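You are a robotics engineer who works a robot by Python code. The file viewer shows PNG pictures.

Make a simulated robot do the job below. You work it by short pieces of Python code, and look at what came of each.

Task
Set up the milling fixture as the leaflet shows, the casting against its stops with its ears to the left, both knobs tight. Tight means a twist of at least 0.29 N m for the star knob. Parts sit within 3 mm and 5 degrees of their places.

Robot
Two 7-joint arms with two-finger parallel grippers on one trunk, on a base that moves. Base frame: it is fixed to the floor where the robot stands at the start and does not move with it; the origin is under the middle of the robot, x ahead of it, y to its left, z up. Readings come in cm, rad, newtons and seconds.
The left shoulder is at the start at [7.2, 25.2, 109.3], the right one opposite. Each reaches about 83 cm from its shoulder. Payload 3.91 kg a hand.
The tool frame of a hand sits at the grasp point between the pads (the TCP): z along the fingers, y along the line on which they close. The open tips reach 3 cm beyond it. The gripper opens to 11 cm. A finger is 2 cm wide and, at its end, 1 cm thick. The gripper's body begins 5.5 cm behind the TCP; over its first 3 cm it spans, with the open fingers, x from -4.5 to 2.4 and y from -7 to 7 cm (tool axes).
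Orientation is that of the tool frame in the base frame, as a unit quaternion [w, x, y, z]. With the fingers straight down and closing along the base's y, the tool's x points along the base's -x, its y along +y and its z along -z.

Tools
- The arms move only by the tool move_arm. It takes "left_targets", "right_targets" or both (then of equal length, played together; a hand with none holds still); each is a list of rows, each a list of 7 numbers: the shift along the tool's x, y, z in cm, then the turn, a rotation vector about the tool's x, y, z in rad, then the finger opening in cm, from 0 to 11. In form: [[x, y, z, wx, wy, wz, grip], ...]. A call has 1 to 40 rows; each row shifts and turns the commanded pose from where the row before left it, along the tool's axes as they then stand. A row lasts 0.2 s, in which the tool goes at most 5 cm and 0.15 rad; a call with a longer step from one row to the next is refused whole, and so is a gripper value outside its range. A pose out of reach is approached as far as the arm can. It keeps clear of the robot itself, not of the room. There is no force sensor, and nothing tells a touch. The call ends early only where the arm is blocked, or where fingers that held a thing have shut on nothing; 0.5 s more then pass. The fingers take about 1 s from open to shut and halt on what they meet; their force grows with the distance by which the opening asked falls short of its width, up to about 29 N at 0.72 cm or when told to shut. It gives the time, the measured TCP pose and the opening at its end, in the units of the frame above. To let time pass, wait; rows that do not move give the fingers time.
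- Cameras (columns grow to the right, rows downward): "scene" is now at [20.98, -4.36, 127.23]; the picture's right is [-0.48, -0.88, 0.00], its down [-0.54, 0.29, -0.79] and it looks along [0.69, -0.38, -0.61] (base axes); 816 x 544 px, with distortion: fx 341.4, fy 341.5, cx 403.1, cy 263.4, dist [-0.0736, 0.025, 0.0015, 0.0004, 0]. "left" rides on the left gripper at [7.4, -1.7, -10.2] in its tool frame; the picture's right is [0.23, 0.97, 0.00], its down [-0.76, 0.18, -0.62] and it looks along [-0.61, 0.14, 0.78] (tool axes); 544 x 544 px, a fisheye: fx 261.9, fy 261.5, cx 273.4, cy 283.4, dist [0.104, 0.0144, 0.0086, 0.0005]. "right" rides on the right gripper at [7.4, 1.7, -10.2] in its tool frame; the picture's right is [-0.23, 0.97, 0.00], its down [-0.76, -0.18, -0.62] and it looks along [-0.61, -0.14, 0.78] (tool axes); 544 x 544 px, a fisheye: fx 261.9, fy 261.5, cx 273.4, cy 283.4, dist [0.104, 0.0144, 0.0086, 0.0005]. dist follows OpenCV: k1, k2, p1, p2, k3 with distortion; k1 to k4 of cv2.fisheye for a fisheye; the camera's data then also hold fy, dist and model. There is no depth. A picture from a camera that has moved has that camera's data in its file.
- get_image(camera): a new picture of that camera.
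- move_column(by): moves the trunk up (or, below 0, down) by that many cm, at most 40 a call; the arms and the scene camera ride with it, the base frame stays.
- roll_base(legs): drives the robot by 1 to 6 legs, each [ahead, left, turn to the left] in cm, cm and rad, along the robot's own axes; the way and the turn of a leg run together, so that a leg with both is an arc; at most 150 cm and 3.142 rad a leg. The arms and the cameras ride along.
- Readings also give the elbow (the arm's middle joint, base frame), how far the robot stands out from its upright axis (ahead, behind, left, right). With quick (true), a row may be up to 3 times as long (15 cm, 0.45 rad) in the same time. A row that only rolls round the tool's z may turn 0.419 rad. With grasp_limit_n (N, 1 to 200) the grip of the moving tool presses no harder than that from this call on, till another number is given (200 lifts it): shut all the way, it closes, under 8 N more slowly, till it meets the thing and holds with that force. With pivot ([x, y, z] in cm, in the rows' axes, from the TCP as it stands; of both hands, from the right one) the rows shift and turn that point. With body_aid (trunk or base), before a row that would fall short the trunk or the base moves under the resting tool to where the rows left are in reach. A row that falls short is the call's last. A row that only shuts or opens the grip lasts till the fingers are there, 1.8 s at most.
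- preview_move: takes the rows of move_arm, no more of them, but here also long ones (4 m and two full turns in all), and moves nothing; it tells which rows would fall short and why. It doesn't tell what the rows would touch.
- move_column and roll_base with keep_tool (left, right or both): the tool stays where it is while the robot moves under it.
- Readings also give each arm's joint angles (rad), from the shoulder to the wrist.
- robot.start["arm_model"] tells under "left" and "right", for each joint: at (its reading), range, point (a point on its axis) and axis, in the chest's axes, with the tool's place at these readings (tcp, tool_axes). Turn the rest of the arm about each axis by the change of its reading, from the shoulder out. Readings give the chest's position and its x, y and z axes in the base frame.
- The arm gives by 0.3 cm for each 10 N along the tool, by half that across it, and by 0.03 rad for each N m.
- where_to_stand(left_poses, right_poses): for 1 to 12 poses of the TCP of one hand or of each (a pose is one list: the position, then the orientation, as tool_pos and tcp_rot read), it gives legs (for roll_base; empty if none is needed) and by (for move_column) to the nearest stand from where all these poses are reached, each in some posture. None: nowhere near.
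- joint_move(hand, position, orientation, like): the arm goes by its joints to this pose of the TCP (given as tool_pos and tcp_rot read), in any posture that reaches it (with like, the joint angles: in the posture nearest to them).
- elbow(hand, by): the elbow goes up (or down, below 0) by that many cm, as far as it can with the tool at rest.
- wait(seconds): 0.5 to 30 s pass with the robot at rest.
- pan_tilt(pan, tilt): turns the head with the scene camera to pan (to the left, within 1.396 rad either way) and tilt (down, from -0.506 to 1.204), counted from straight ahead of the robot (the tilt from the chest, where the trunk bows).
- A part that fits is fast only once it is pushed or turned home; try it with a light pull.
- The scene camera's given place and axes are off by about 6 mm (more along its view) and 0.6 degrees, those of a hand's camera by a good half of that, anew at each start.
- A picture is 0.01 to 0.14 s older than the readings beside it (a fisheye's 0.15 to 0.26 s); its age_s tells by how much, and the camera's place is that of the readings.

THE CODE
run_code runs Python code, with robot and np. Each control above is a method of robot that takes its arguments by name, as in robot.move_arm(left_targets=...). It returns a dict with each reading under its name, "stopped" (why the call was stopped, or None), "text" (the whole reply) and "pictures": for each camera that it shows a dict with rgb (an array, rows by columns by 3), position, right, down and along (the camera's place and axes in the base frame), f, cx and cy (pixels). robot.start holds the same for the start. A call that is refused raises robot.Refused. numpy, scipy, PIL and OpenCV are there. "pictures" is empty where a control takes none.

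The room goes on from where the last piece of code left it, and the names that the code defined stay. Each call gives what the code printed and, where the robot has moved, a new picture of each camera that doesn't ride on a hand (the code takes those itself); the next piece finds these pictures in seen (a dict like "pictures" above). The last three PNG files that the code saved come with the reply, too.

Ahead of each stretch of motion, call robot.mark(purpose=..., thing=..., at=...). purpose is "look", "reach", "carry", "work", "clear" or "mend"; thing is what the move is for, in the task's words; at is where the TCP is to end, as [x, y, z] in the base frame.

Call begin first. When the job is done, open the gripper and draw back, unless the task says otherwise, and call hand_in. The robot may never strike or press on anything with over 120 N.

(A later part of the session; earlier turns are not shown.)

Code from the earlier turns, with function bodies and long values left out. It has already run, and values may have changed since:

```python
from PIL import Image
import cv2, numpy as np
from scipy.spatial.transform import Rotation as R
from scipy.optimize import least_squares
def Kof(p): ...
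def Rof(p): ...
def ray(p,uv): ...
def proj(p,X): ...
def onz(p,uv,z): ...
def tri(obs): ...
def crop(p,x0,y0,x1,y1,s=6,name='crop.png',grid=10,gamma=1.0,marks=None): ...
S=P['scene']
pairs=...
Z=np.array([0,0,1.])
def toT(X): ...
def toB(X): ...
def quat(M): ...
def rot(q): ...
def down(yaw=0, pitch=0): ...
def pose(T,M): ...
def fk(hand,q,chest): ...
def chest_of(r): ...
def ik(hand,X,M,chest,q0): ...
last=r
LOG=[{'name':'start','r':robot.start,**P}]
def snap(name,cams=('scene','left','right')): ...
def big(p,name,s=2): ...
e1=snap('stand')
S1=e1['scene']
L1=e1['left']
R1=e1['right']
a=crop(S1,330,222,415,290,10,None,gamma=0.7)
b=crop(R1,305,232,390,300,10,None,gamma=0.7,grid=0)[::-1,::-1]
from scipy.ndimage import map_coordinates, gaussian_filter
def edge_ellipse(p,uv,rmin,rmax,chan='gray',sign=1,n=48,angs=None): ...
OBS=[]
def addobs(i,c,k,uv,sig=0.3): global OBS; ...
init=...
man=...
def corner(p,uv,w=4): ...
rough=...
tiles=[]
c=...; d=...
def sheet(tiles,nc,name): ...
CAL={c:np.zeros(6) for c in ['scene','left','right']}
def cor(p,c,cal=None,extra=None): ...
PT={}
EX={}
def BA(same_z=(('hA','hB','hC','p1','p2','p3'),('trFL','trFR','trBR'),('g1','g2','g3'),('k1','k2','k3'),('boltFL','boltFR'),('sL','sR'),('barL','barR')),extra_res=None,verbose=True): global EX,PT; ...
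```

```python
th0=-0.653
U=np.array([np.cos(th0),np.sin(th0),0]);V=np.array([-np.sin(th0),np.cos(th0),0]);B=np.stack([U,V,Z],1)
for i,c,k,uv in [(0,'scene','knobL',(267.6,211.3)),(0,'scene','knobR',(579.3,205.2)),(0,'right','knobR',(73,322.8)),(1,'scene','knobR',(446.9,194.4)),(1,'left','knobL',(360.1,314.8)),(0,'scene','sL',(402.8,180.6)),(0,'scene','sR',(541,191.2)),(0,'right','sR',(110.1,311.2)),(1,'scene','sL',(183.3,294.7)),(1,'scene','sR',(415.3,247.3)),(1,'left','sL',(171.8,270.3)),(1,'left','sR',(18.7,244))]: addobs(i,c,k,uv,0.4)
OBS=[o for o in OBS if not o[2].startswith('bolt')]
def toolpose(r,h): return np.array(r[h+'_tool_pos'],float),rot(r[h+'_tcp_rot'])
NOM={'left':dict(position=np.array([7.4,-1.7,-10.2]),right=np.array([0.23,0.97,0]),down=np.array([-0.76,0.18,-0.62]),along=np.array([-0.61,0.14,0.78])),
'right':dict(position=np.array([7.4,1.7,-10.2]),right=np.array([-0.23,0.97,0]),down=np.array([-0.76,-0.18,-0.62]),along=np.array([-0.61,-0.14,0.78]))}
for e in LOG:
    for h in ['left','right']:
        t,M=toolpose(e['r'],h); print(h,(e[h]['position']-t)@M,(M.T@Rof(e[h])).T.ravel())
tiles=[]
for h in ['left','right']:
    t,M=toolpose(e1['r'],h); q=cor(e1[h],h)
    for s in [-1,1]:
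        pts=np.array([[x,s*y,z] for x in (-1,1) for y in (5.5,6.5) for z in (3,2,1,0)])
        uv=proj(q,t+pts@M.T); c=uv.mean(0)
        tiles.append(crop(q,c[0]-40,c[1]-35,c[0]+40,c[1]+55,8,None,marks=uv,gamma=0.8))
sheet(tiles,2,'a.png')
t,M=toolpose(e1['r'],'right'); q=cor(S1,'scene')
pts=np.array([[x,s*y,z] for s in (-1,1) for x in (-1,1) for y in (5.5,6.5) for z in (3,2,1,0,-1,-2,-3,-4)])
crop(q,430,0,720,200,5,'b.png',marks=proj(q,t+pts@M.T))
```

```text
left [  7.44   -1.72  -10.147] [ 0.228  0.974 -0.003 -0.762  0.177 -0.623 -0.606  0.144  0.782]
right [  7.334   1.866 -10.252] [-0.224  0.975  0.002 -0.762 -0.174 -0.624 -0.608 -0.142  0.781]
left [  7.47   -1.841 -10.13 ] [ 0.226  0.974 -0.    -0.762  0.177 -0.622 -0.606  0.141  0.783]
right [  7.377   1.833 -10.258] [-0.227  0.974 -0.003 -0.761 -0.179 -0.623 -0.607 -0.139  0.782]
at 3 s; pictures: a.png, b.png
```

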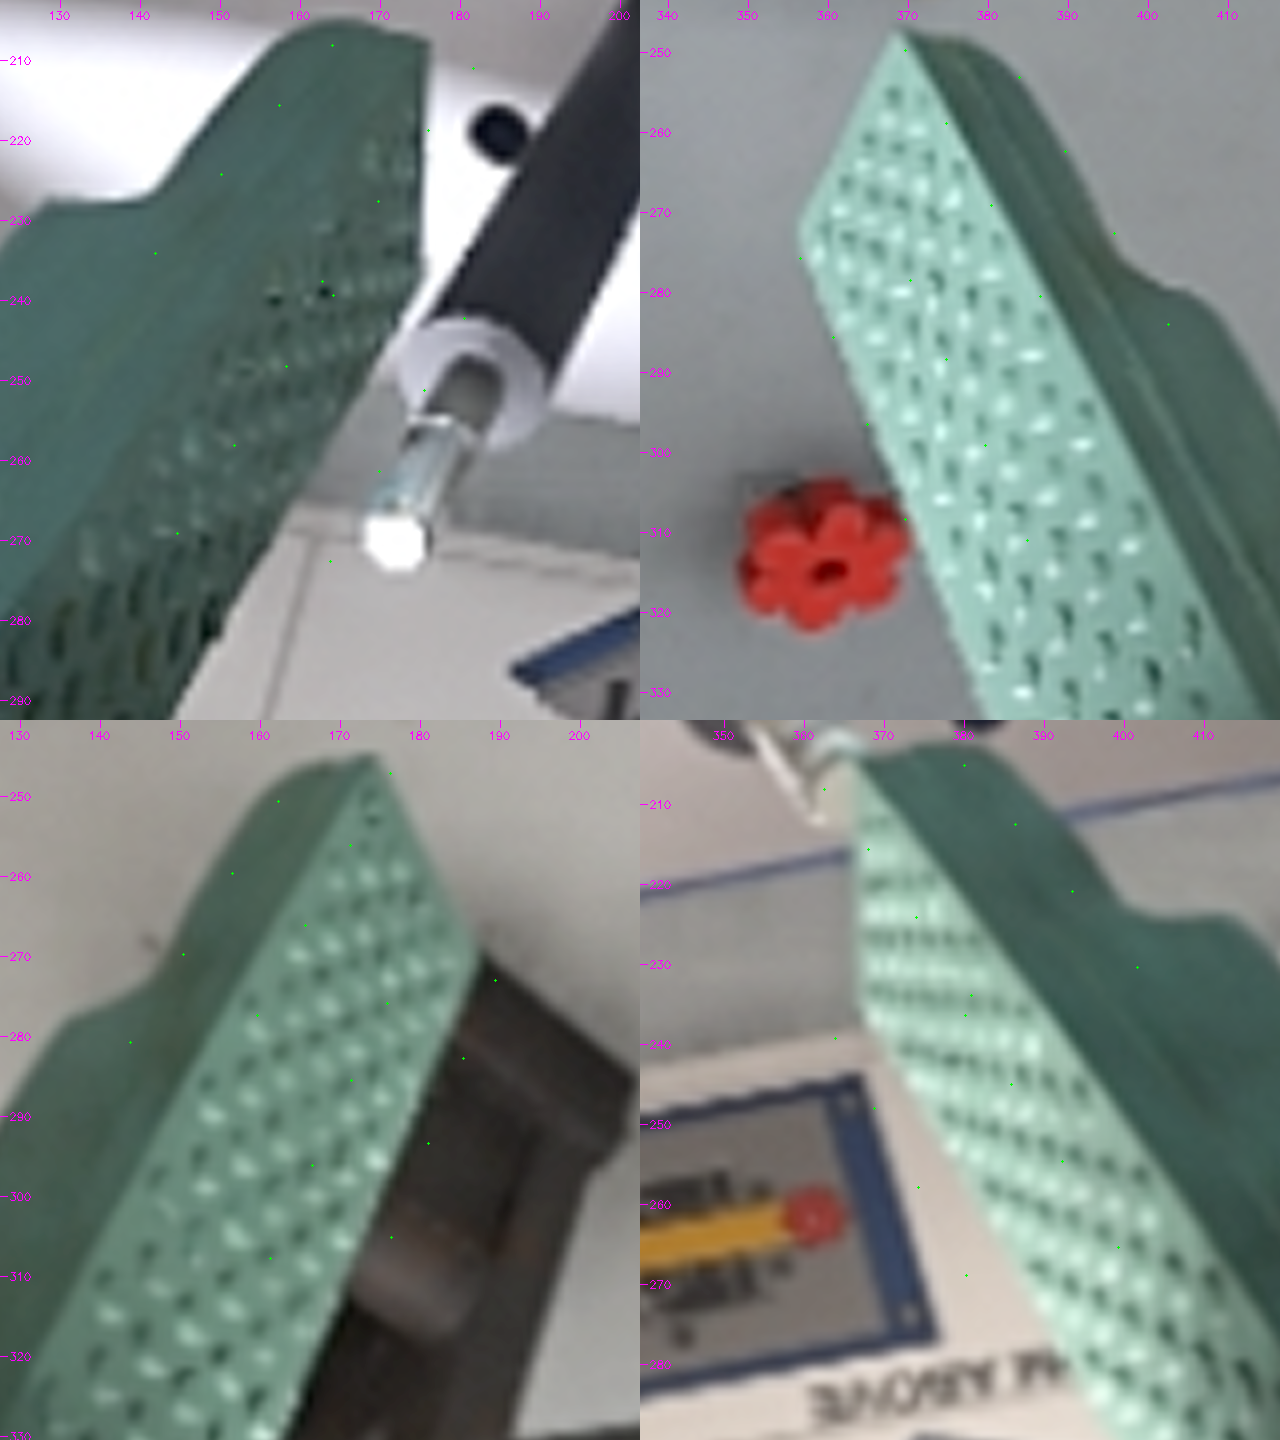

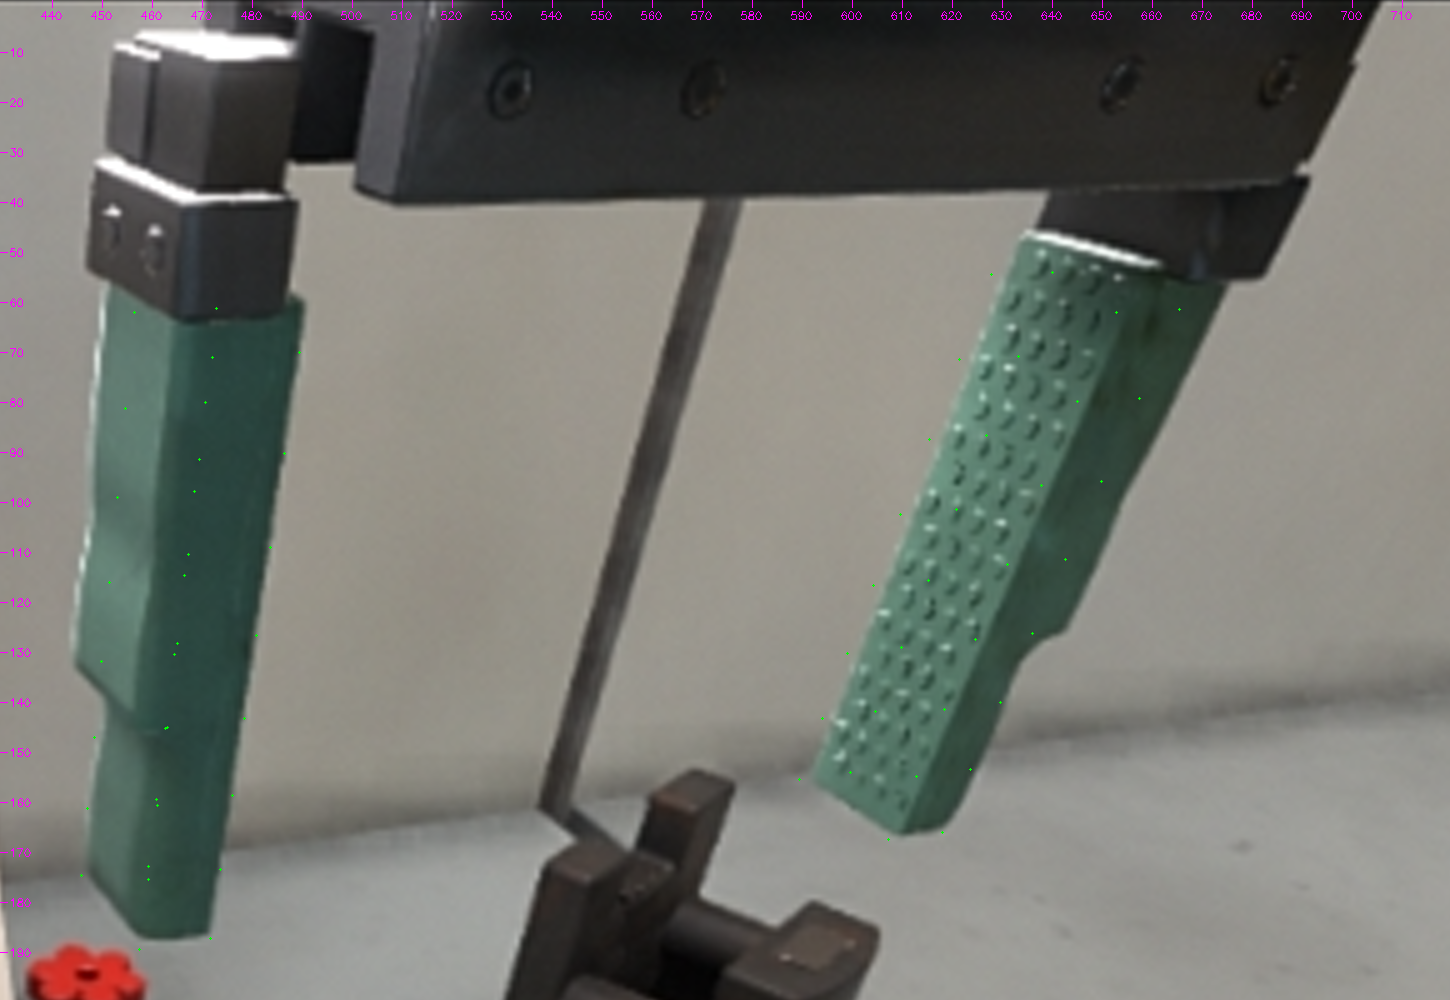

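```python
def camtool(h):
    ps=[];Ms=[];seenp=set()
    for e in LOG:
        if h in e:
            key=tuple(e[h]['position'])
            if key in seenp: continue
            seenp.add(key)
            t,M=toolpose(e['r'],h); ps.append((e[h]['position']-t)@M); Ms.append(M.T@Rof(e[h]))
    M=R.from_matrix(np.array(Ms)).mean().as_matrix()
    q=dict(LOG[0][h]); q['position']=np.mean(ps,0); q['right'],q['down'],q['along']=M.T
    return q
HO=[] # (cam, logidx or None, hand, feature, uv, sig)
for f_,uv in [(('f',1,-1),(176.2,207.6)),(('f',-1,-1),(175.7,237.3)),(('f',1,1),(368.7,246.8)),(('f',-1,1),(356,273))]: HO.append(('left',None,'left',f_,uv,0.6))
for f_,uv in [(('f',1,-1),(174.4,244.3)),(('f',-1,-1),(187.6,270.2)),(('f',1,1),(366,203.8)),(('f',-1,1),(367,234.5))]: HO.append(('right',None,'right',f_,uv,0.6))
for f_,uv in [(('f',1,-1),(609.8,166.6)),(('f',-1,-1),(592,155.5)),(('f',1,1),(471.3,186.3))]: HO.append(('scene',1,'right',f_,uv,0.7))
scr={('left',None,1):[(202,647),(376,681),(778,732),(896,740)],('right',None,1):[(188,726),(302,717),(700,665),(877,631)],('scene',1,1):[(1371,33),(1309,34),(1142,35),(1064,36)],('scene',0,0):[(1077,131),(1027,133),(880,143),(809,148)]}
tiles=[]
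for (c,li,i),l in scr.items():
    for j,uv in enumerate(l):
        uv=np.array(uv)/2-.25
        x0,y0=np.round(uv).astype(int)-15
        t=crop(LOG[i][c],x0,y0,x0+30,y0+30,8,None,grid=5,marks=[uv],gamma=0.5); tiles.append(t)
        HO.append((c,li,c if c!='scene' else 'right',('s',j),uv,0.6))
sheet(tiles,4,'a.png')
HP=np.array([0.97,5.65,3.0,2.2,-6.8,3.0,4.6])
def hpt(f_,hp):
    if f_[0]=='f': return np.array([f_[1]*hp[0],f_[2]*(hp[1]+((f_[3]-11)/2 if len(f_)>3 else 0)),hp[2]])
    return np.array([hp[3],[-hp[6],-hp[5],hp[5],hp[6]][f_[1]],hp[4]])
SAMEZ=[('hA','hB','hC','p1','p2','p3'),('trFL','trFR','trBR'),('g1','g2','g3'),('k1','k2','k3'),('sL','sR'),('barL','barR')]
DIST=[('p1','p2',8.0),('sL','sR',19.0),('barL','barR',19.0),('g1','g3',10.0),('trFL','trFR',16.0)]
def BA(verbose=True,pn=.03,an=.001,usedist=False):
    global PT,EX,HP
    names=sorted({o[2] for o in OBS}); pics=sorted({(o[0],o[1]) for o in OBS}); cams=['scene','left','right']
    CT={h:camtool(h) for h in ['left','right']}
    X0=[]
    for k in names:
        ob=[(cor(LOG[o[0]][o[1]],o[1]),o[3]) for o in OBS if o[2]==k]
        X0.append(PT[k] if k in PT else (tri(ob)[0] if len(ob)>1 else onz(ob[0][0],ob[0][1],90)))
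    x0=np.r_[np.concatenate([CAL[c] for c in cams]),np.concatenate([EX.get(pc,np.zeros(6)) for pc in pics]),np.ravel(X0),HP]
    grp={pc:[o for o in OBS if (o[0],o[1])==pc] for pc in pics}
    gi={pc:([names.index(o[2]) for o in grp[pc]],np.array([o[3] for o in grp[pc]]),np.array([o[4] for o in grp[pc]])[:,None]) for pc in pics}
    hg={}
    for o in HO: hg.setdefault(o[:3],[]).append(o)
    def un(x):
        return {c:x[6*j:6*j+6] for j,c in enumerate(cams)},x[18:18+6*len(pics)].reshape(-1,6),x[18+6*len(pics):-7].reshape(-1,3),x[-7:]
    def f(x,show=False):
        cal,ex,X,hp=un(x); res=[]
        for j,pc in enumerate(pics):
            q=cor(LOG[pc[0]][pc[1]],pc[1],cal[pc[1]],ex[j]); idx,uv,sg=gi[pc]; XX=X[idx]
            e=(np.atleast_2d(proj(q,XX))-uv)/sg; res.append(e.ravel())
            if show:
                for o,ee in zip(grp[pc],e):
                    if np.abs(ee).max()>2.5: print('  big',o[:3],ee*o[4])
        for (c,li,h),os_ in hg.items():
            XX=np.array([hpt(o[3],hp) for o in os_])
            if li is None: q=cor(CT[c],c,cal[c])
            else:
                q=cor(LOG[li][c],c,cal[c],ex[pics.index((li,c))] if (li,c) in pics else None); t,M=toolpose(LOG[li]['r'],h); XX=t+XX@M.T
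            e=(np.atleast_2d(proj(q,XX))-np.array([o[4] for o in os_]))/np.array([o[5]*(1 if li is None else 2) for o in os_])[:,None]; res.append(e.ravel())
            if show:
                for o,ee in zip(os_,e):
                    if np.abs(ee).max()>2: print('  big',o[:4],ee*o[5])
        res.append((ex/([pn]*3+[an]*3)).ravel())
        res.append(cal['scene']/[.4,.4,.7,.007,.007,.007]);res.append(cal['left']/[.22,.22,.35,.004,.004,.004]);res.append(cal['right']/[.22,.22,.35,.004,.004,.004])
        res.append([(hp[2]-3)/.05,(hp[1]-5.55)/.1])
        for g in SAMEZ:
            z=np.array([X[names.index(k),2] for k in g if k in names]); res.append((z-z.mean())/0.01)
        if usedist:
            res.append([(np.linalg.norm(X[names.index(a)]-X[names.index(b)])-d)/.03 for a,b,d in DIST])
        return np.concatenate(res)
    s=least_squares(f,x0,loss='soft_l1',f_scale=2,x_scale='jac',max_nfev=15)
    cal,ex,X,HP=un(s.x); sd=un(np.sqrt(np.diag(np.linalg.pinv(s.jac.T@s.jac))))
    CAL.update(cal); PT=dict(zip(names,X)); EX=dict(zip(pics,ex))
    f(s.x,True)
    print('cost',s.cost,len(s.fun)-len(s.x),'HP',HP,'ex rms',np.sqrt((ex**2).mean(0))*[1,1,1,1e3,1e3,1e3])
    for c in cams: print(c,cal[c][:3],np.degrees(cal[c][3:]),'sd',sd[0][c][:3],np.degrees(sd[0][c][3:]))
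    for j,k in enumerate(names):
        if verbose is True or (verbose and k in verbose): print(k,toT(X[j]),sd[2][j])
import time;t0=time.time()
BA();print(time.time()-t0)
```

```text
big ('left', None, 'left', ('f', -1, -1)) [-0.021  1.239]
cost 42.67492252289141 149 HP [ 0.988  5.68   3.138  2.422 -6.446  2.553  4.666] ex rms [0.014 0.019 0.018 0.665 0.645 0.375]
scene [ 0.302  0.149 -0.353] [-0.23   0.08  -0.415] sd [0.053 0.092 0.097] [0.1   0.086 0.074]
left [0.041 0.125 0.123] [-0.052 -0.11   0.16 ] sd [0.019 0.066 0.105] [0.12  0.071 0.063]
right [0.077 0.153 0.121] [-0.108  0.009 -0.116] sd [0.021 0.065 0.106] [0.106 0.081 0.066]
barL [ 60.842 -17.746  89.469] [0.059 0.085 0.146]
barR [ 60.816 -36.714  89.468] [0.068 0.119 0.147]
g1 [55.38  42.218 89.877] [0.146 0.089 0.166]
g2 [55.401 37.25  89.877] [0.134 0.083 0.166]
g3 [55.371 32.269 89.876] [0.117 0.071 0.166]
hA [60.456 12.504 89.486] [0.076 0.058 0.136]
hB [66.437 12.494 89.486] [0.086 0.065 0.136]
hC [70.231  4.603 89.486] [0.084 0.074 0.136]
k1 [61.356 42.065 93.084] [0.162 0.087 0.167]
k2 [61.349 37.108 93.085] [0.148 0.082 0.167]
k3 [61.365 32.19  93.084] [0.137 0.071 0.167]
knobL [80.858 49.51  89.587] [0.574 0.109 0.419]
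knobR [ 95.612 -21.344  89.942] [0.561 1.043 0.695]
p1 [59.461  8.8   89.485] [0.071 0.058 0.136]
p2 [67.438  8.789 89.486] [0.083 0.068 0.136]
p3 [63.433  3.205 89.486] [0.071 0.065 0.136]
sL [ 63.378  15.886 107.012] [0.078 0.061 0.125]
sR [ 63.393  -3.147 107.015] [0.058 0.082 0.126]
trBR [64.442 29.298 88.563] [0.134 0.073 0.169]
trFL [52.429 45.26  88.563] [0.147 0.094 0.169]
trFR [52.446 29.262 88.563] [0.113 0.075 0.169]
1.7749004364013672
at 3 s; pictures: a.png
```

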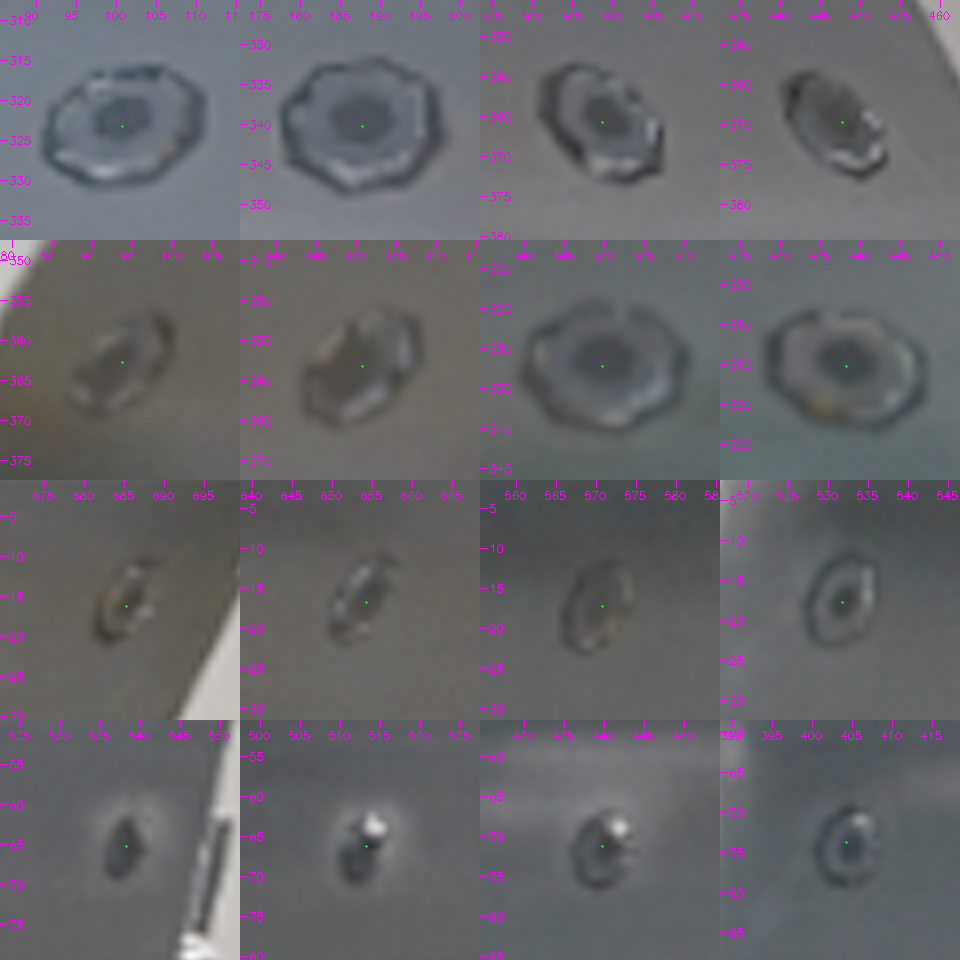

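```python
from scipy.spatial.transform import Slerp
d2r=np.pi/180
def cur(h): return toolpose(last,h)
def tcp_for(Tpt,M,ptool): return toB(Tpt)-M@np.array(ptool,float)
ch=chest_of(last)
def ikT(h,Tpt,yaw,pitch,ptool=(0.3,0,3.1),q0=None):
    M=down(yaw*d2r,pitch*d2r); X=tcp_for(Tpt,M,ptool)
    q,e=ik(h,X,M,chest_of(last),np.array(last[h+'_joint angles']) if q0 is None else q0)
    print(h,Tpt,yaw,pitch,q,round(e,2),'elbow',toT(fk(h,q,chest_of(last))[2][3]).round(0)); return q
for T,y,p_ in [((55.4,32.3,89),-90,20),((55.4,32.3,89),-60,20),((55.4,37.3,89),-60,20),((55.4,42.3,89),-45,20),((55.4,32.3,95),-75,20),((59.5,8.8,90),-20,20),((67.4,8.8,90),25,20),((63.4,3.2,90),-50,20),
  ((61.4,32.2,90),-60,35),((61.4,42.2,90),-45,35),((60.4,12.5,91),10,35),((66.4,12.5,91),60,35),((66.4,12.5,91),70,30),((70.2,4.6,91),-15,20)]: ikT('left',T,y,p_)
for T,y,p_ in [((61.4,32.2,90),60,35),((66.4,12.5,91),60,35),((55.4,32.3,89),45,20),((67.4,8.8,90),25,20),((55.4,42.3,89),60,20),((61.4,42.2,90),60,35)]: ikT('right',T,y,p_)
# hand body outline from first scene picture
t,M=toolpose(LOG[0]['r'],'right'); q=cor(S,'scene')
def on_toolx(q,uv,t,M,x):
    d=ray(q,uv)@M; o=(q['position']-t)@M; return o+d*(x-o[0])/d[0]
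for uv in [(778,188),(1092,162),(778,104),(1103,92),(770,5),(1117,5)]: print(uv,on_toolx(q,np.array(uv)/2,t,M,2.4))
q=cor(S1,'scene')
for a,b,z in [((806,715),(840,715),89.5),((806,560),(852,560),103)]:
    print(toT(onz(q,np.array(a)/2,z)),toT(onz(q,np.array(b)/2,z)))
print(toT(tri([(cor(S,'scene'),(576,102.5)),(q,(417,78.5))])[0]),toT(tri([(cor(S,'scene'),(556,253)),(q,(441,271))])[0]))
```

```text
left (55.4, 32.3, 89) -90 20 [ 2.062  1.4   -1.509  2.446  1.761 -1.288 -0.535] 0.0 elbow [ 38.  65. 109.]
left (55.4, 32.3, 89) -60 20 [ 2.735  1.367 -2.224  2.463  1.671 -1.123 -0.003] 2.77 elbow [ 38.  65. 113.]
left (55.4, 37.3, 89) -60 20 [ 2.595  1.6   -2.037  2.463  1.669 -1.262 -0.183] 1.33 elbow [ 31.  66. 109.]
left (55.4, 42.3, 89) -45 20 [ 2.51   1.768 -1.914  2.463  1.605 -1.324 -0.069] 0.82 elbow [ 26.  66. 107.]
left (55.4, 32.3, 95) -75 20 [ 2.397  1.407 -1.614  2.463  1.885 -1.352 -0.233] 0.5 elbow [ 37.  65. 112.]
left (59.5, 8.8, 90) -20 20 [ 2.185  0.353 -1.59   2.284  1.29  -1.536  1.606] 0.0 elbow [ 61.  41. 112.]
left (67.4, 8.8, 90) 25 20 [ 2.25   0.213 -1.672  1.909  1.392 -1.645  2.136] 0.0 elbow [ 62.  36. 114.]
left (63.4, 3.2, 90) -50 20 [ 2.169  0.308 -1.589  2.05   1.355 -1.325  0.919] 0.0 elbow [ 61.  40. 112.]
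left (61.4, 32.2, 90) -60 35 [ 2.089  1.507 -1.601  2.417  1.627 -0.939 -0.153] 0.0 elbow [ 34.  66. 109.]
left (61.4, 42.2, 90) -45 35 [ 2.25   1.769 -1.743  2.358  1.658 -0.975 -0.22 ] 0.0 elbow [ 26.  66. 108.]
left (60.4, 12.5, 91) 10 35 [ 2.246  0.256 -1.681  2.374  1.157 -1.825  2.27 ] 0.0 elbow [ 61.  38. 114.]
left (66.4, 12.5, 91) 60 35 [ 2.335  0.071 -1.796  1.816  1.526 -1.884  2.748] 0.0 elbow [ 61.  32. 116.]
left (66.4, 12.5, 91) 70 30 [ 2.34   0.095 -1.787  1.754  1.624 -1.844  2.841] 0.0 elbow [ 61.  33. 117.]
left (70.2, 4.6, 91) -15 20 [ 2.237  0.239 -1.638  1.85   1.346 -1.431  1.39 ] 0.0 elbow [ 62.  37. 114.]
right (61.4, 32.2, 90) 60 35 [ 2.171 -0.19  -1.658  1.663 -1.994  1.059 -2.202] 0.0 elbow [ 60.  -9. 111.]
right (66.4, 12.5, 91) 60 35 [ 2.075  0.426 -1.548  2.084 -1.955  1.097 -2.457] 0.0 elbow [ 59. -29. 109.]
right (55.4, 32.3, 89) 45 20 [ 2.122 -0.351 -1.571  1.588 -1.872  1.403 -1.974] 0.98 elbow [ 58.  -4. 110.]
right (67.4, 8.8, 90) 25 20 [ 2.179  0.302 -1.602  1.977 -1.836  1.419 -1.886] 0.0 elbow [ 61. -25. 112.]
right (55.4, 42.3, 89) 60 20 [ 2.087 -0.351 -1.571  1.492 -1.848  1.193 -2.324] 8.14 elbow [ 58.  -4. 109.]
right (61.4, 42.2, 90) 60 35 [ 2.04  -0.351 -1.571  1.415 -2.061  1.067 -2.338] 3.95 elbow [ 58.  -4. 108.]
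(778, 188) [ 2.4    5.485 -5.64 ]
(1092, 162) [ 2.4   -5.495 -5.569]
(778, 104) [ 2.4    5.455 -7.482]
(1103, 92) [ 2.4   -5.303 -7.5  ]
(770, 5) [ 2.4    5.617 -9.398]
(1117, 5) [ 2.4   -5.1   -9.627]
[63.4   -2.119 89.5  ] [62.786 -4.117 89.5  ]
[ 63.621  -2.104 103.   ] [ 62.981  -4.21  103.   ]
[ 93.803 -13.584 112.558] [ 78.319 -13.338  87.144]
at 3 s; pictures: none, as the robot has not moved
```

```python
CMD={h:list(cur(h))+[11.0] for h in ['left','right']}
def build(h,wps,step=3.5,astep=0.12,rnd=2.5,ease=True,start=None):
    """wps: list of (pos, M, grip). Rounded polyline, eased at both ends. Returns rows and poses."""
    s0=start or CMD[h]
    Ps=[np.array(s0[0],float)]+[np.array(w[0],float) for w in wps]; Ms=[s0[1]]+[w[1] for w in wps]; Gs=[s0[2]]+[w[2] for w in wps]
    sp=[w[3] if len(w)>3 else 1.0 for w in wps]
    d=[max(np.linalg.norm(Ps[i+1]-Ps[i])/step,R.from_matrix(Ms[i].T@Ms[i+1]).magnitude()/astep,1e-3)/sp[i] for i in range(len(wps))]
    T=np.r_[0,np.cumsum(d)]; sl=Slerp(T,R.from_matrix(np.array(Ms))); Ps=np.array(Ps)
    ramp=min(1.5,T[-1]) if ease else 0
    tot=T[-1]+ramp; n=max(1,int(np.ceil(tot-1e-6)))
    def prof(t):
        if ramp==0: return t
        if t<ramp: return t*t/(2*ramp)
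        if t>tot-ramp: return T[-1]-(tot-t)**2/(2*ramp)
        return t-ramp/2
    poses=[]
    for k in range(1,n+1):
        s=min(T[-1],prof(k*tot/n)); w=min(rnd/step,s,T[-1]-s)
        ss=np.clip(s+np.linspace(-w,w,7),0,T[-1])
        p=np.array([np.interp(ss,T,Ps[:,j]).mean() for j in range(3)])
        poses.append((p,sl(ss).mean().as_matrix(),float(np.interp(s,T,Gs))))
    return rows_of(s0,poses),poses
def rows_of(s0,poses):
    rows=[];p0,M0=s0[0],s0[1]
    for p,M,g in poses:
        rows.append([float(x) for x in np.r_[M0.T@(p-p0),R.from_matrix(M0.T@M).as_rotvec(),g]]); p0,M0=p,M
    return rows
def boxes(h,g):
    cy=-1.7 if h=='left' else 1.7; w=max(5.7,g/2+1.6)
    return {'fin':((-1,-g/2-1.6,-5.5),(1,g/2+1.6,3.1)),'body':((-4.5,-w,-13.5),(2.4,w,-5.5)),'cam':((2.4,cy-2.5,-15),(10.5,cy+2.5,-8.5)),'wrist':((-4.5,-4.5,-24),(4.5,4.5,-13.5))}
def obstacles():
    o={}
    for k in ['sL','sR']:
        o[k]=np.array([[*PT[k][:2],z,1.1 if z<103.2 else 0.55] for z in np.arange(90,107,0.7)])
    o['leaf']=np.array([[*toB([78.3+15.5*s,v,87+25.6*s]),0.3] for s in np.linspace(0,1,20) for v in np.linspace(-13.5,29,30)])
    return o
def clear(h,poses,obs=None):
    obs=obs or obstacles(); out={}
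    for k,O in obs.items():
        best=(99,)
        for i,(p,M,g) in enumerate(poses):
            q=(O[:,:3]-p)@M
            for b,(lo,hi) in boxes(h,max(g,2)).items():
                dd=(np.linalg.norm(np.maximum(0,np.maximum(np.array(lo)-q,q-np.array(hi))),axis=1)-O[:,3]).min()
                if dd<best[0]: best=(round(float(dd),2),i,b)
        out[k]=best
    return out
HIST=[]
def report(h):
    t,M=cur(h); c=CMD[h]
    print(h,'t',last['time_s'],'tcp(T)',toT(t),'err',toT(t-c[0]),'rot err mrad',1e3*toT(R.from_matrix(M@c[1].T).as_rotvec()),'gap',last[h+'_finger_gap'],'stopped',last['stopped'],'q',last[h+'_joint angles'])
    known=('time_s','left_','right_','trunk travel','robot x','stands out','chest ','head pan')
    for l in last['text'].split('\n'):
        if not l.startswith(known): print('   >>',l)
def run(h,rows,poses,**kw):
    global last
    last=robot.move_arm(**{h+'_targets':rows},**kw)
    CMD[h]=list(poses[-1]); HIST.append((h,CMD[h],{k:v for k,v in last.items() if k!='pictures'})); report(h); return last
def go(h,wps,kw={},**k):
    rows,poses=build(h,wps,**k); return run(h,rows,poses,**kw)
def pre(h,wps,**k):
    rows,poses=build(h,wps,**k); print(len(rows),'rows',clear(h,poses)); print(robot.preview_move(**{h+'_targets':rows})['text'])
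def grip(h,g,**kw):
    return run(h,[[0,0,0,0,0,0,float(g)]],[(CMD[h][0],CMD[h][1],float(g))],**kw)
def mark(p,t,X): robot.mark(purpose=p,thing=t,at=[float(x) for x in X])
TT=lambda k: toT(PT[k])
Mb=down(-90*d2r,15*d2r); pb=(0.15,0,3.1)
g=TT('g3'); X=tcp_for([g[0],g[1],88.98],Mb,pb)
pre('left',[(X+4*Z,Mb,4.0),(X,Mb,4.0)])
```

```text
16 rows {'sL': (11.22, 2, 'fin'), 'sR': (23.55, 0, 'fin'), 'leaf': (19.28, 15, 'fin')}
every row is in reach
at 3 s; pictures: scene
```

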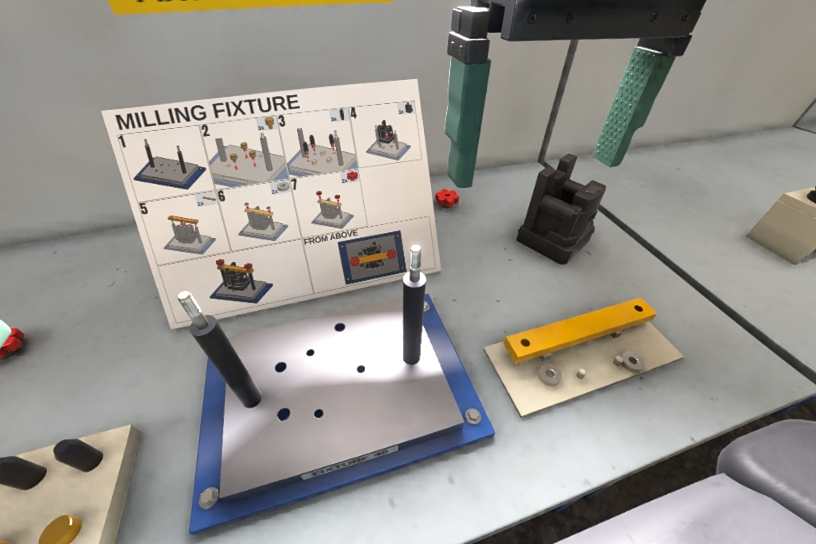

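```python
mark('reach','first rest button in the tray',X)
go('left',[(X+3.5*Z,Mb,4.0)],astep=0.14)
mark('look','tray and fixture',X+3.5*Z)
last=robot.pan_tilt(pan=0.05,tilt=0.92); print(last['text'])
e=snap('above g3')
for c in ['scene','left']: big(e[c],c+'.png')
```

```text
left t 6.6 tcp(T) [55.121 32.835 95.3  ] err [-0.25  -0.091 -0.213] rot err mrad [-2.025  4.681 -2.85 ] gap 3.93 stopped None q [1.873, 1.312, -1.145, 2.452, 1.806, -1.506, -0.417]
   >> left joints allow a turn about the tool's z of: [2.618, -3.316]
time_s: 7.8
left_tool_pos: [63.74, -7.41, 95.31]
left_tcp_rot: [0.057, 0.889, 0.439, -0.119]
left_finger_gap: 3.93
left_joint angles: [1.873, 1.312, -1.145, 2.452, 1.806, -1.506, -0.415]
left_elbow: [71.01, 26.51, 107.9]
right_tool_pos: [41.2, -45.17, 118.09]
right_tcp_rot: [0.0, 0.327, 0.945, 0.0]
right_finger_gap: 11.01
right_joint angles: [2.566, 0.684, -1.257, 1.862, -0.997, 2.009, -1.773]
right_elbow: [19.04, -60.41, 122.38]
trunk travel left (down, up): [-35.7, 15.8]
robot x, y, heading: [21.59, -6.84, -0.667]
stands out: [43.8, 30.4, 63.5, 51.3]
chest position: [25.82, -10.18, 110.32]
chest axes: [[0.6794, -0.5337, -0.5036], [0.6178, 0.7864, 0.0], [0.396, -0.3111, 0.8639]]
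head pan, tilt: [0.049, 0.918]
at 8 s; pictures: scene, scene.png, left.png
```

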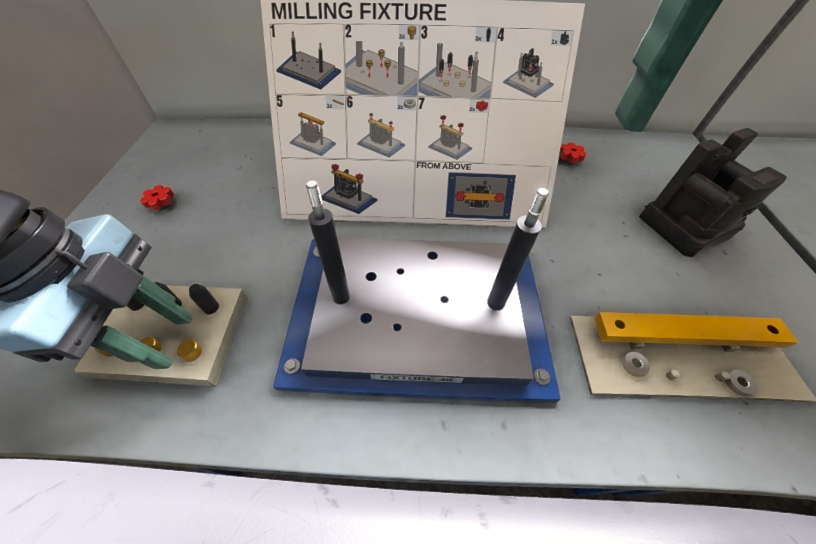

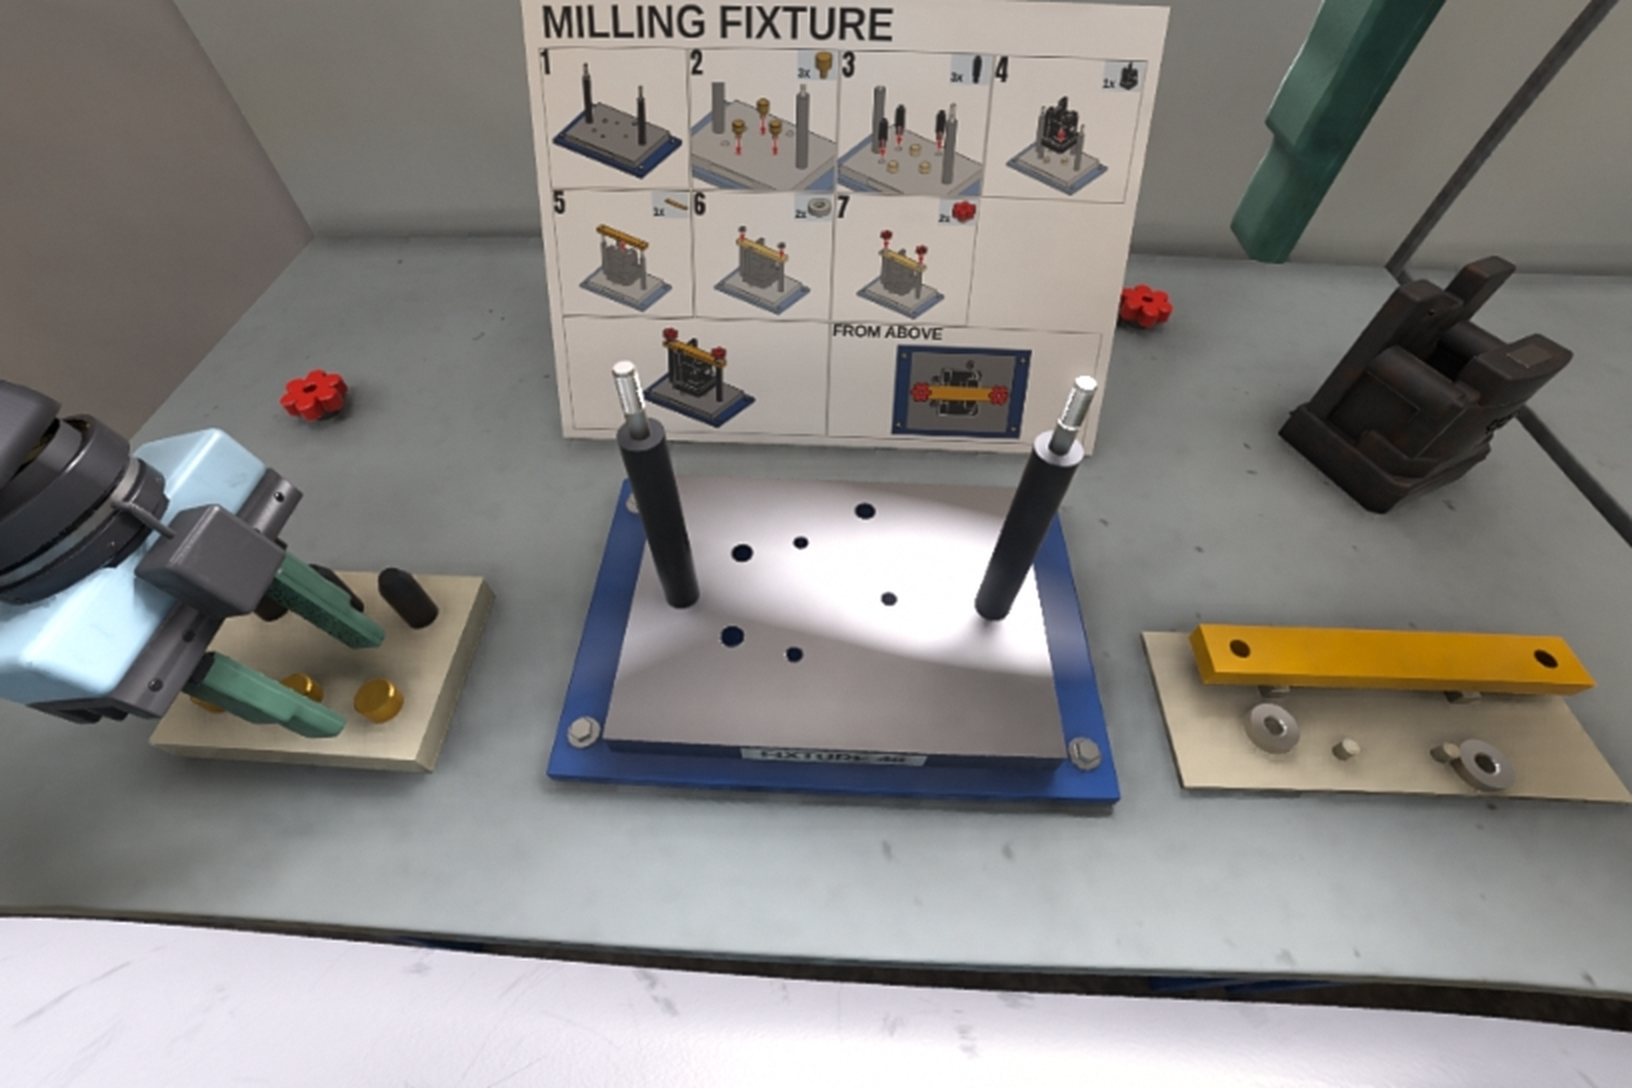

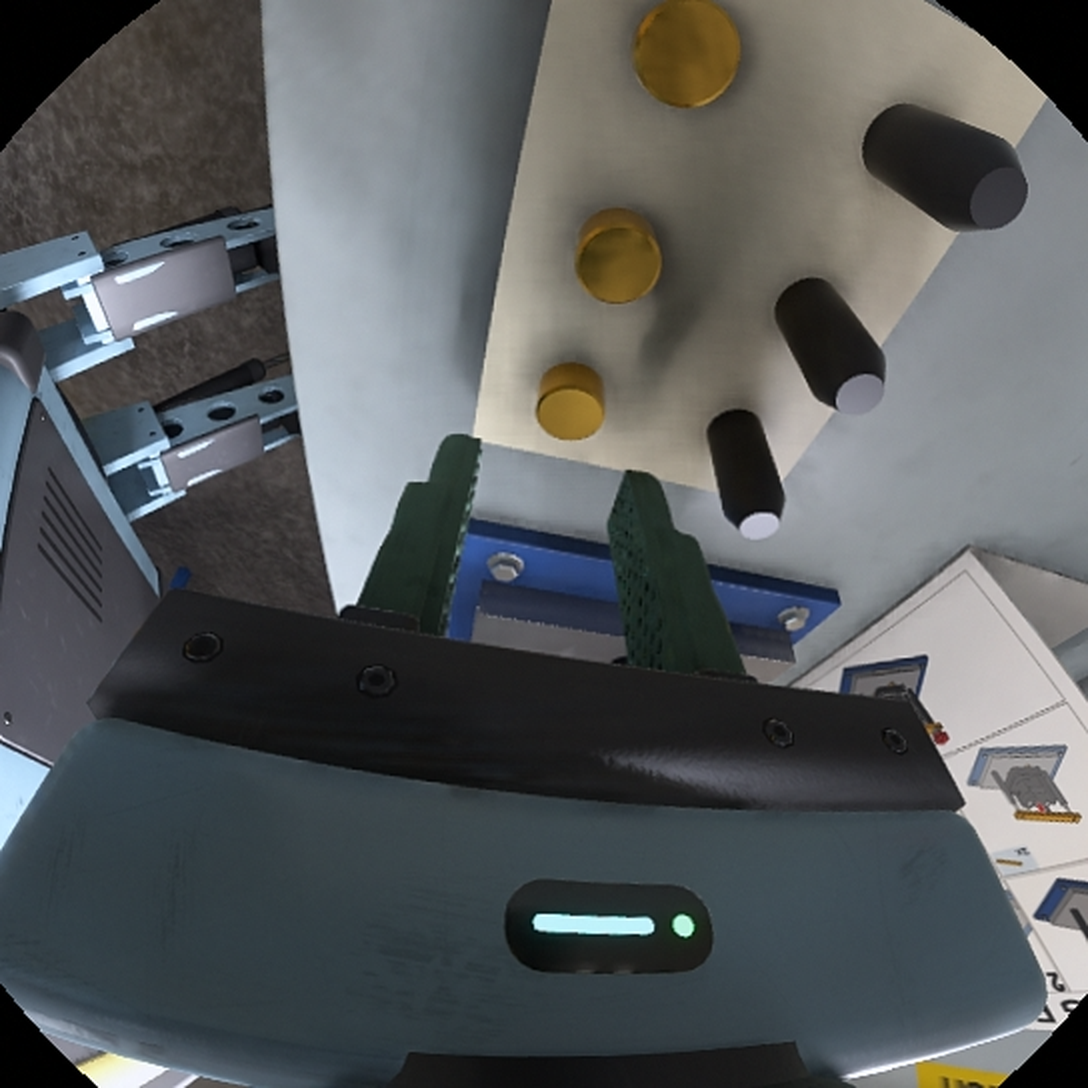

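```python
def cam(i,c):
    i=i%len(LOG); return cor(LOG[i][c],c,None,EX.get((i,c)))
def circ(C,r,n=60,a0=0,a1=2*np.pi,ax=None):
    a=np.linspace(a0,a1,n,endpoint=False); e1_,e2_=(U,V) if ax is None else ax
    return np.array(C)+r*(np.outer(np.cos(a),e1_)+np.outer(np.sin(a),e2_))
def fitcircle(q,C,r,w=2.0,sign=0,fixr=False,a0=0,a1=2*np.pi,its=3,chan=None,sm=0.6):
    im=q['rgb'].astype(float); C=np.array(C,float)
    for it in range(its):
        uv=proj(q,circ(C,r,60,a0,a1)); uv2=proj(q,circ(C,r,60,a0+.01,a1+.01)); tg=uv2-uv; nr=np.c_[tg[:,1],-tg[:,0]]; nr/=np.linalg.norm(nr,axis=1)[:,None]
        if ((uv-proj(q,C))*nr).sum()<0: nr=-nr
        ww=w if it==0 else min(w,1.5)
        s=np.arange(-ww-1.5,ww+1.51,0.1); xy=uv[:,None,:]+s[None,:,None]*nr[:,None,:]
        v=np.stack([map_coordinates(im[...,k],[xy[...,1],xy[...,0]],order=1,mode='nearest') for k in range(3)],-1)
        d=gaussian_filter(np.gradient(v,axis=1),(0,sm*10,0))
        sc=np.linalg.norm(d,axis=2) if sign==0 else sign*(d.mean(2) if chan is None else d@np.array(chan,float))
        sc[:,np.abs(s)>ww]=-1e9
        j=sc.argmax(1); pts=uv+s[j][:,None]*nr; ok=np.abs(s[j])<ww-0.05
        if ok.sum()<8: ok[:]=True
        W=onz(q,pts[ok],C[2]); px=np.linalg.norm(C-q['position'])/q['f']
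        fr=lambda x:(np.linalg.norm(W[:,:2]-x[:2],axis=1)-(r if fixr else x[2]))/px
        so=least_squares(fr,[C[0],C[1],r],loss='cauchy',f_scale=0.3); C[:2]=so.x[:2]
        if not fixr: r=so.x[2]
    return C,r,float(np.median(np.abs(so.fun))),pts[ok]
RAD={'hA':.65,'hB':.65,'hC':.65,'p1':.45,'p2':.45,'p3':.45,'barL':.56,'barR':.56}
def auto_holes(i,c,ks,w=2.5,add=True):
    i=i%len(LOG); q=cam(i,c); tl=[]
    for k in ks:
        C,r,res,pts=fitcircle(q,PT[k],RAD[k],w=w,sign=1,chan=(1,0,0))
        print(i,c,k,'d',toT(C-PT[k])[:2],'r',round(r,3),'res',round(res,2),len(pts))
        if add and res<0.25 and abs(r-RAD[k])<0.08: addobs(i,c,k,proj(q,C),0.2)
auto_holes(2,'scene',RAD.keys())
tiles=[]
for c,d in {'left':{'g1':(687,51),'g2':(617,263),'g3':(571,412),'k1':(999,197),'k2':(860,394),'k3':(760,526)},'scene':{'g3':(373,695),'k3':(391,579)}}.items():
    q=cam(2,c)
    for k,uv in d.items():
        C0=onz(q,np.array(uv)/2-.25,PT[k][2])
        C,r,res,pts=fitcircle(q,C0,0.97 if k[0]=='g' else 0.5,w=1.5)
        print(c,k,toT(C-PT[k]),r,res); uv=proj(q,C); addobs(2,c,k,uv,0.4 if c=='left' else 0.6)
        tiles.append(crop(q,uv[0]-32,uv[1]-32,int(uv[0]-32)+64,int(uv[1]-32)+64,6,None,marks=pts,gamma=0.7))
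sheet(tiles,4,'a.png')
for k,uv in {'sL':(623.5,368),'sR':(1086,383),'knobL':(309,387),'knobR':(1148,298),'trFL':(149,741),'trFR':(417,761),'trBR':(483,577)}.items(): addobs(2,'scene',k,np.array(uv)/2-.25,0.6)
addobs(2,'left','trFR',(236.5,219),1.0)
BA()
```

```text
2 scene hA d [0.038 0.004] r 0.679 res 0.1 60
2 scene hB d [0.04  0.016] r 0.677 res 0.01 60
2 scene hC d [0.031 0.01 ] r 0.673 res 0.02 60
2 scene p1 d [ 0.022 -0.004] r 0.467 res 0.1 60
2 scene p2 d [0.021 0.012] r 0.466 res 0.01 60
2 scene p3 d [0.032 0.016] r 0.469 res 0.09 60
2 scene barL d [ 0.027 -0.007] r 0.586 res 0.0 60
2 scene barR d [ 0.047 -0.014] r 0.574 res 0.06 60
left g1 [0.28  0.323 0.   ] 1.0851865589137233 0.0949822687845557
left g2 [0.311 0.292 0.   ] 1.0360885214985414 0.23191042887737168
left g3 [0.313 0.304 0.   ] 1.0141534059153372 0.18325065723479073
left k1 [0.213 0.487 0.   ] 0.5923985230788403 0.10083324983688884
left k2 [0.215 0.523 0.   ] 0.5938069832942983 0.10411145068873952
left k3 [0.194 0.519 0.   ] 0.5929954512981468 0.12574424782876814
scene g3 [0.139 0.086 0.   ] 0.9923385190477865 0.126582536859651
scene k3 [0.071 0.007 0.   ] 0.5944984532962748 0.12016008383439036
  big (1, 'left', 'k1') [1.259 0.196]
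cost 75.83937366105587 197 HP [ 0.981  5.652  3.07   2.398 -6.474  2.54   4.641] ex rms [0.08  0.025 0.026 0.754 0.846 0.659]
scene [ 0.299  0.149 -0.37 ] [-0.226  0.075 -0.392] sd [0.044 0.067 0.08 ] [0.094 0.072 0.065]
left [0.005 0.093 0.155] [-0.08  -0.13   0.194] sd [0.017 0.048 0.082] [0.109 0.066 0.058]
right [0.075 0.187 0.14 ] [-0.095  0.022 -0.101] sd [0.019 0.047 0.082] [0.098 0.075 0.065]
barL [ 60.851 -17.738  89.465] [0.052 0.076 0.107]
barR [ 60.824 -36.711  89.464] [0.062 0.105 0.108]
g1 [55.479 42.309 89.874] [0.089 0.058 0.096]
g2 [55.517 37.298 89.874] [0.084 0.055 0.096]
g3 [55.461 32.325 89.876] [0.078 0.054 0.095]
hA [60.477 12.522 89.489] [0.064 0.051 0.096]
hB [66.459 12.514 89.489] [0.073 0.057 0.097]
hC [70.25   4.618 89.489] [0.071 0.064 0.097]
k1 [61.442 42.31  93.042] [0.099 0.059 0.096]
k2 [61.43  37.346 93.043] [0.092 0.066 0.096]
k3 [61.46  32.308 93.038] [0.085 0.058 0.095]
knobL [81.173 49.621 89.435] [0.431 0.095 0.307]
knobR [ 95.68  -21.354  89.936] [0.485 0.93  0.612]
p1 [59.477  8.816 89.487] [0.06  0.051 0.096]
p2 [67.455  8.806 89.489] [0.07  0.059 0.097]
p3 [63.45   3.223 89.488] [0.06  0.057 0.096]
sL [ 63.376  15.895 107.029] [0.07  0.055 0.094]
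sR [ 63.379  -3.127 107.031] [0.052 0.078 0.095]
trBR [64.471 29.323 88.554] [0.106 0.063 0.113]
trFL [52.551 45.247 88.553] [0.116 0.084 0.113]
trFR [52.489 29.278 88.551] [0.083 0.062 0.113]
at 8 s; pictures: a.png
```

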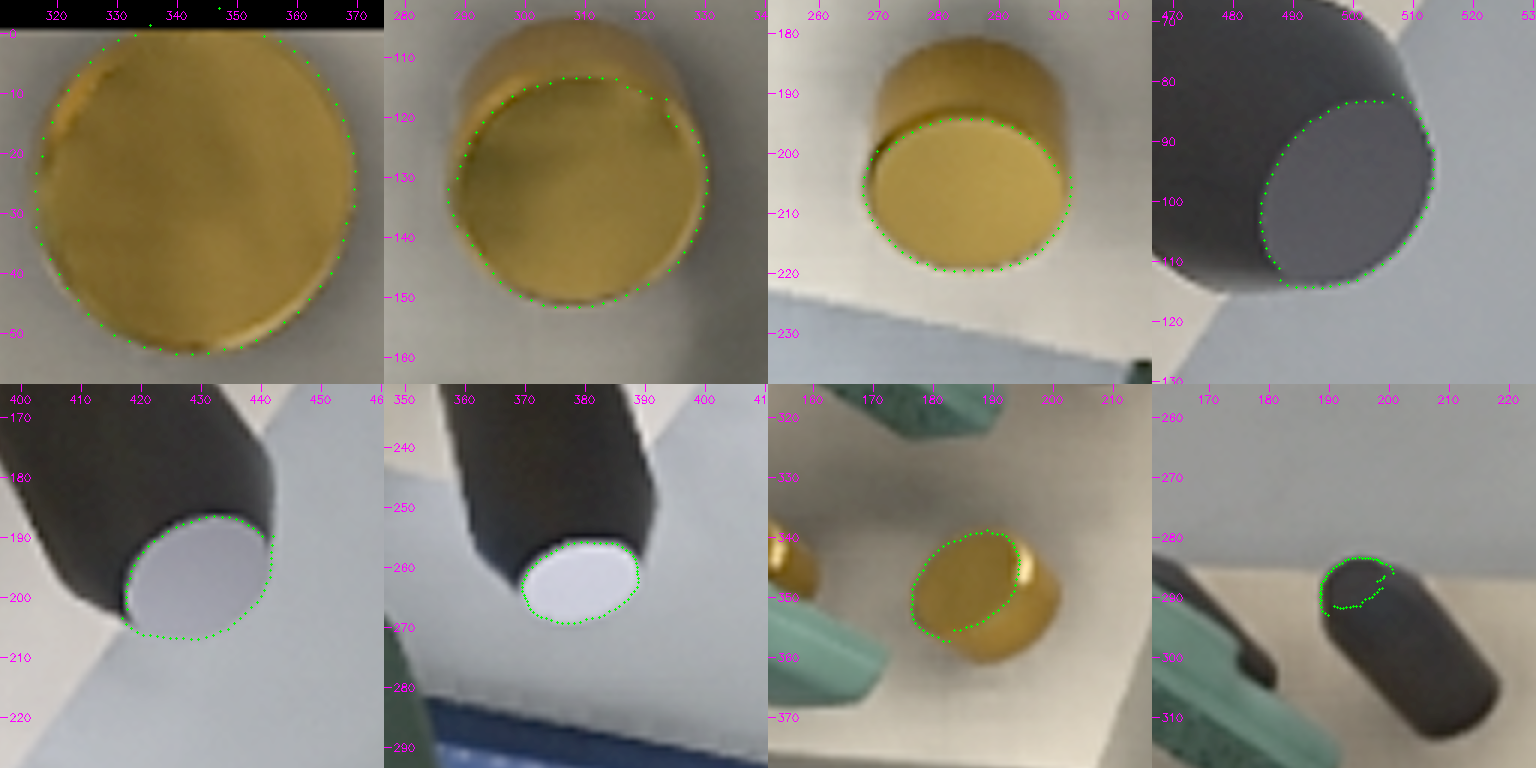

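```python
for e in LOG:
    for h in ['left','right']:
        t,M=toolpose(e['r'],h); print(h,(e[h]['position']-t)@M,(M.T@Rof(e[h])).T.ravel(), e[h]['position'],t)
for k,v in EX.items(): print(k,toT(v[:3]),toT(v[3:])*1e3)
for e in LOG:
    for h in ['left','right']:
        X_,M_,_=fk(h,e['r'][h+'_joint angles'],chest_of(e['r'])); t,M=toolpose(e['r'],h); print(h,'fk-read',toT(X_-t),1e3*toT(R.from_matrix(M_@M.T).as_rotvec()))
def tool_from_cam(i,h):
    q=cam(i,h); ct=cor(camtool(h),h); M=Rof(q)@Rof(ct).T; return q['position']-M@ct['position'],M
t,M=tool_from_cam(2,'left'); print('tool by camera',toT(t),'read',toT(cur('left')[0]),'cmd',toT(CMD['left'][0]),1e3*toT(R.from_matrix(M@CMD['left'][1].T).as_rotvec()))
q=cam(2,'scene'); gp=3.93
pts=np.array([hpt(('f',a,b,gp),HP) for a in (-1,1) for b in (-1,1)])
crop(q,130,295,210,380,12,'a.png',marks=proj(q,t+pts@M.T))
crop(cam(2,'left'),200,190,350,290,8,'b.png',marks=proj(cor(camtool('left'),'left'),pts),gamma=0.7)
```

```text
left [  7.44   -1.72  -10.147] [ 0.228  0.974 -0.003 -0.762  0.177 -0.623 -0.606  0.144  0.782] [ 24.77  15.57 128.31] [ 32.21  17.27 118.16]
right [  7.334   1.866 -10.252] [-0.224  0.975  0.002 -0.762 -0.174 -0.624 -0.608 -0.142  0.781] [ 31.91 -16.14 128.34] [ 39.22 -18.   118.07]
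left [  7.47   -1.841 -10.13 ] [ 0.226  0.974 -0.    -0.762  0.177 -0.622 -0.606  0.141  0.783] [ 50.57  -9.85 128.35] [ 57.58 -13.02 118.22]
right [  7.377   1.833 -10.258] [-0.227  0.974 -0.003 -0.761 -0.179 -0.623 -0.607 -0.139  0.782] [ 36.54 -39.15 128.34] [ 41.2  -45.17 118.09]
left [  7.315  -1.624 -10.276] [ 0.228  0.974 -0.    -0.762  0.178 -0.622 -0.606  0.142  0.783] [ 68.4    1.3  103.32] [63.74 -7.41 95.31]
right [  7.384   1.852 -10.25 ] [-0.227  0.974 -0.001 -0.761 -0.178 -0.624 -0.608 -0.141  0.782] [ 36.54 -39.15 128.34] [ 41.2  -45.17 118.09]
(0, 'left') [ 0.002 -0.001  0.004] [-0.247 -0.132 -0.223]
(0, 'right') [-0.023  0.023 -0.002] [0.993 1.182 0.305]
(0, 'scene') [-0.    -0.007 -0.017] [ 0.386 -0.807  0.173]
(1, 'left') [0.014 0.007 0.   ] [ 0.289  0.004 -0.374]
(1, 'right') [-0.041  0.002 -0.012] [-0.192  1.577  0.383]
(1, 'scene') [0.01  0.018 0.007] [-0.004  0.228 -0.034]
(2, 'left') [-0.142 -0.179  0.069] [-1.954  0.65  -1.732]
(2, 'scene') [-0.011 -0.004  0.016] [0.231 0.247 0.126]
left fk-read [-0.049  0.059  0.119] [1.224 1.98  0.111]
right fk-read [-0.033  0.098  0.173] [-0.985 -3.395  2.002]
left fk-read [ 0.001 -0.171  0.009] [0.175 0.857 0.499]
right fk-read [ 0.069 -0.021  0.103] [1.041 0.573 1.388]
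left fk-read [ 0.098 -0.073  0.118] [-0.172  0.507 -1.76 ]
right fk-read [ 0.142  0.063 -0.048] [-1.215  0.854  0.595]
tool by camera [55.062 32.581 95.503] read [55.129 32.841 95.31 ] cmd [55.371 32.926 95.513] [-4.341  4.613 -2.595]
at 8 s; pictures: a.png, b.png
```

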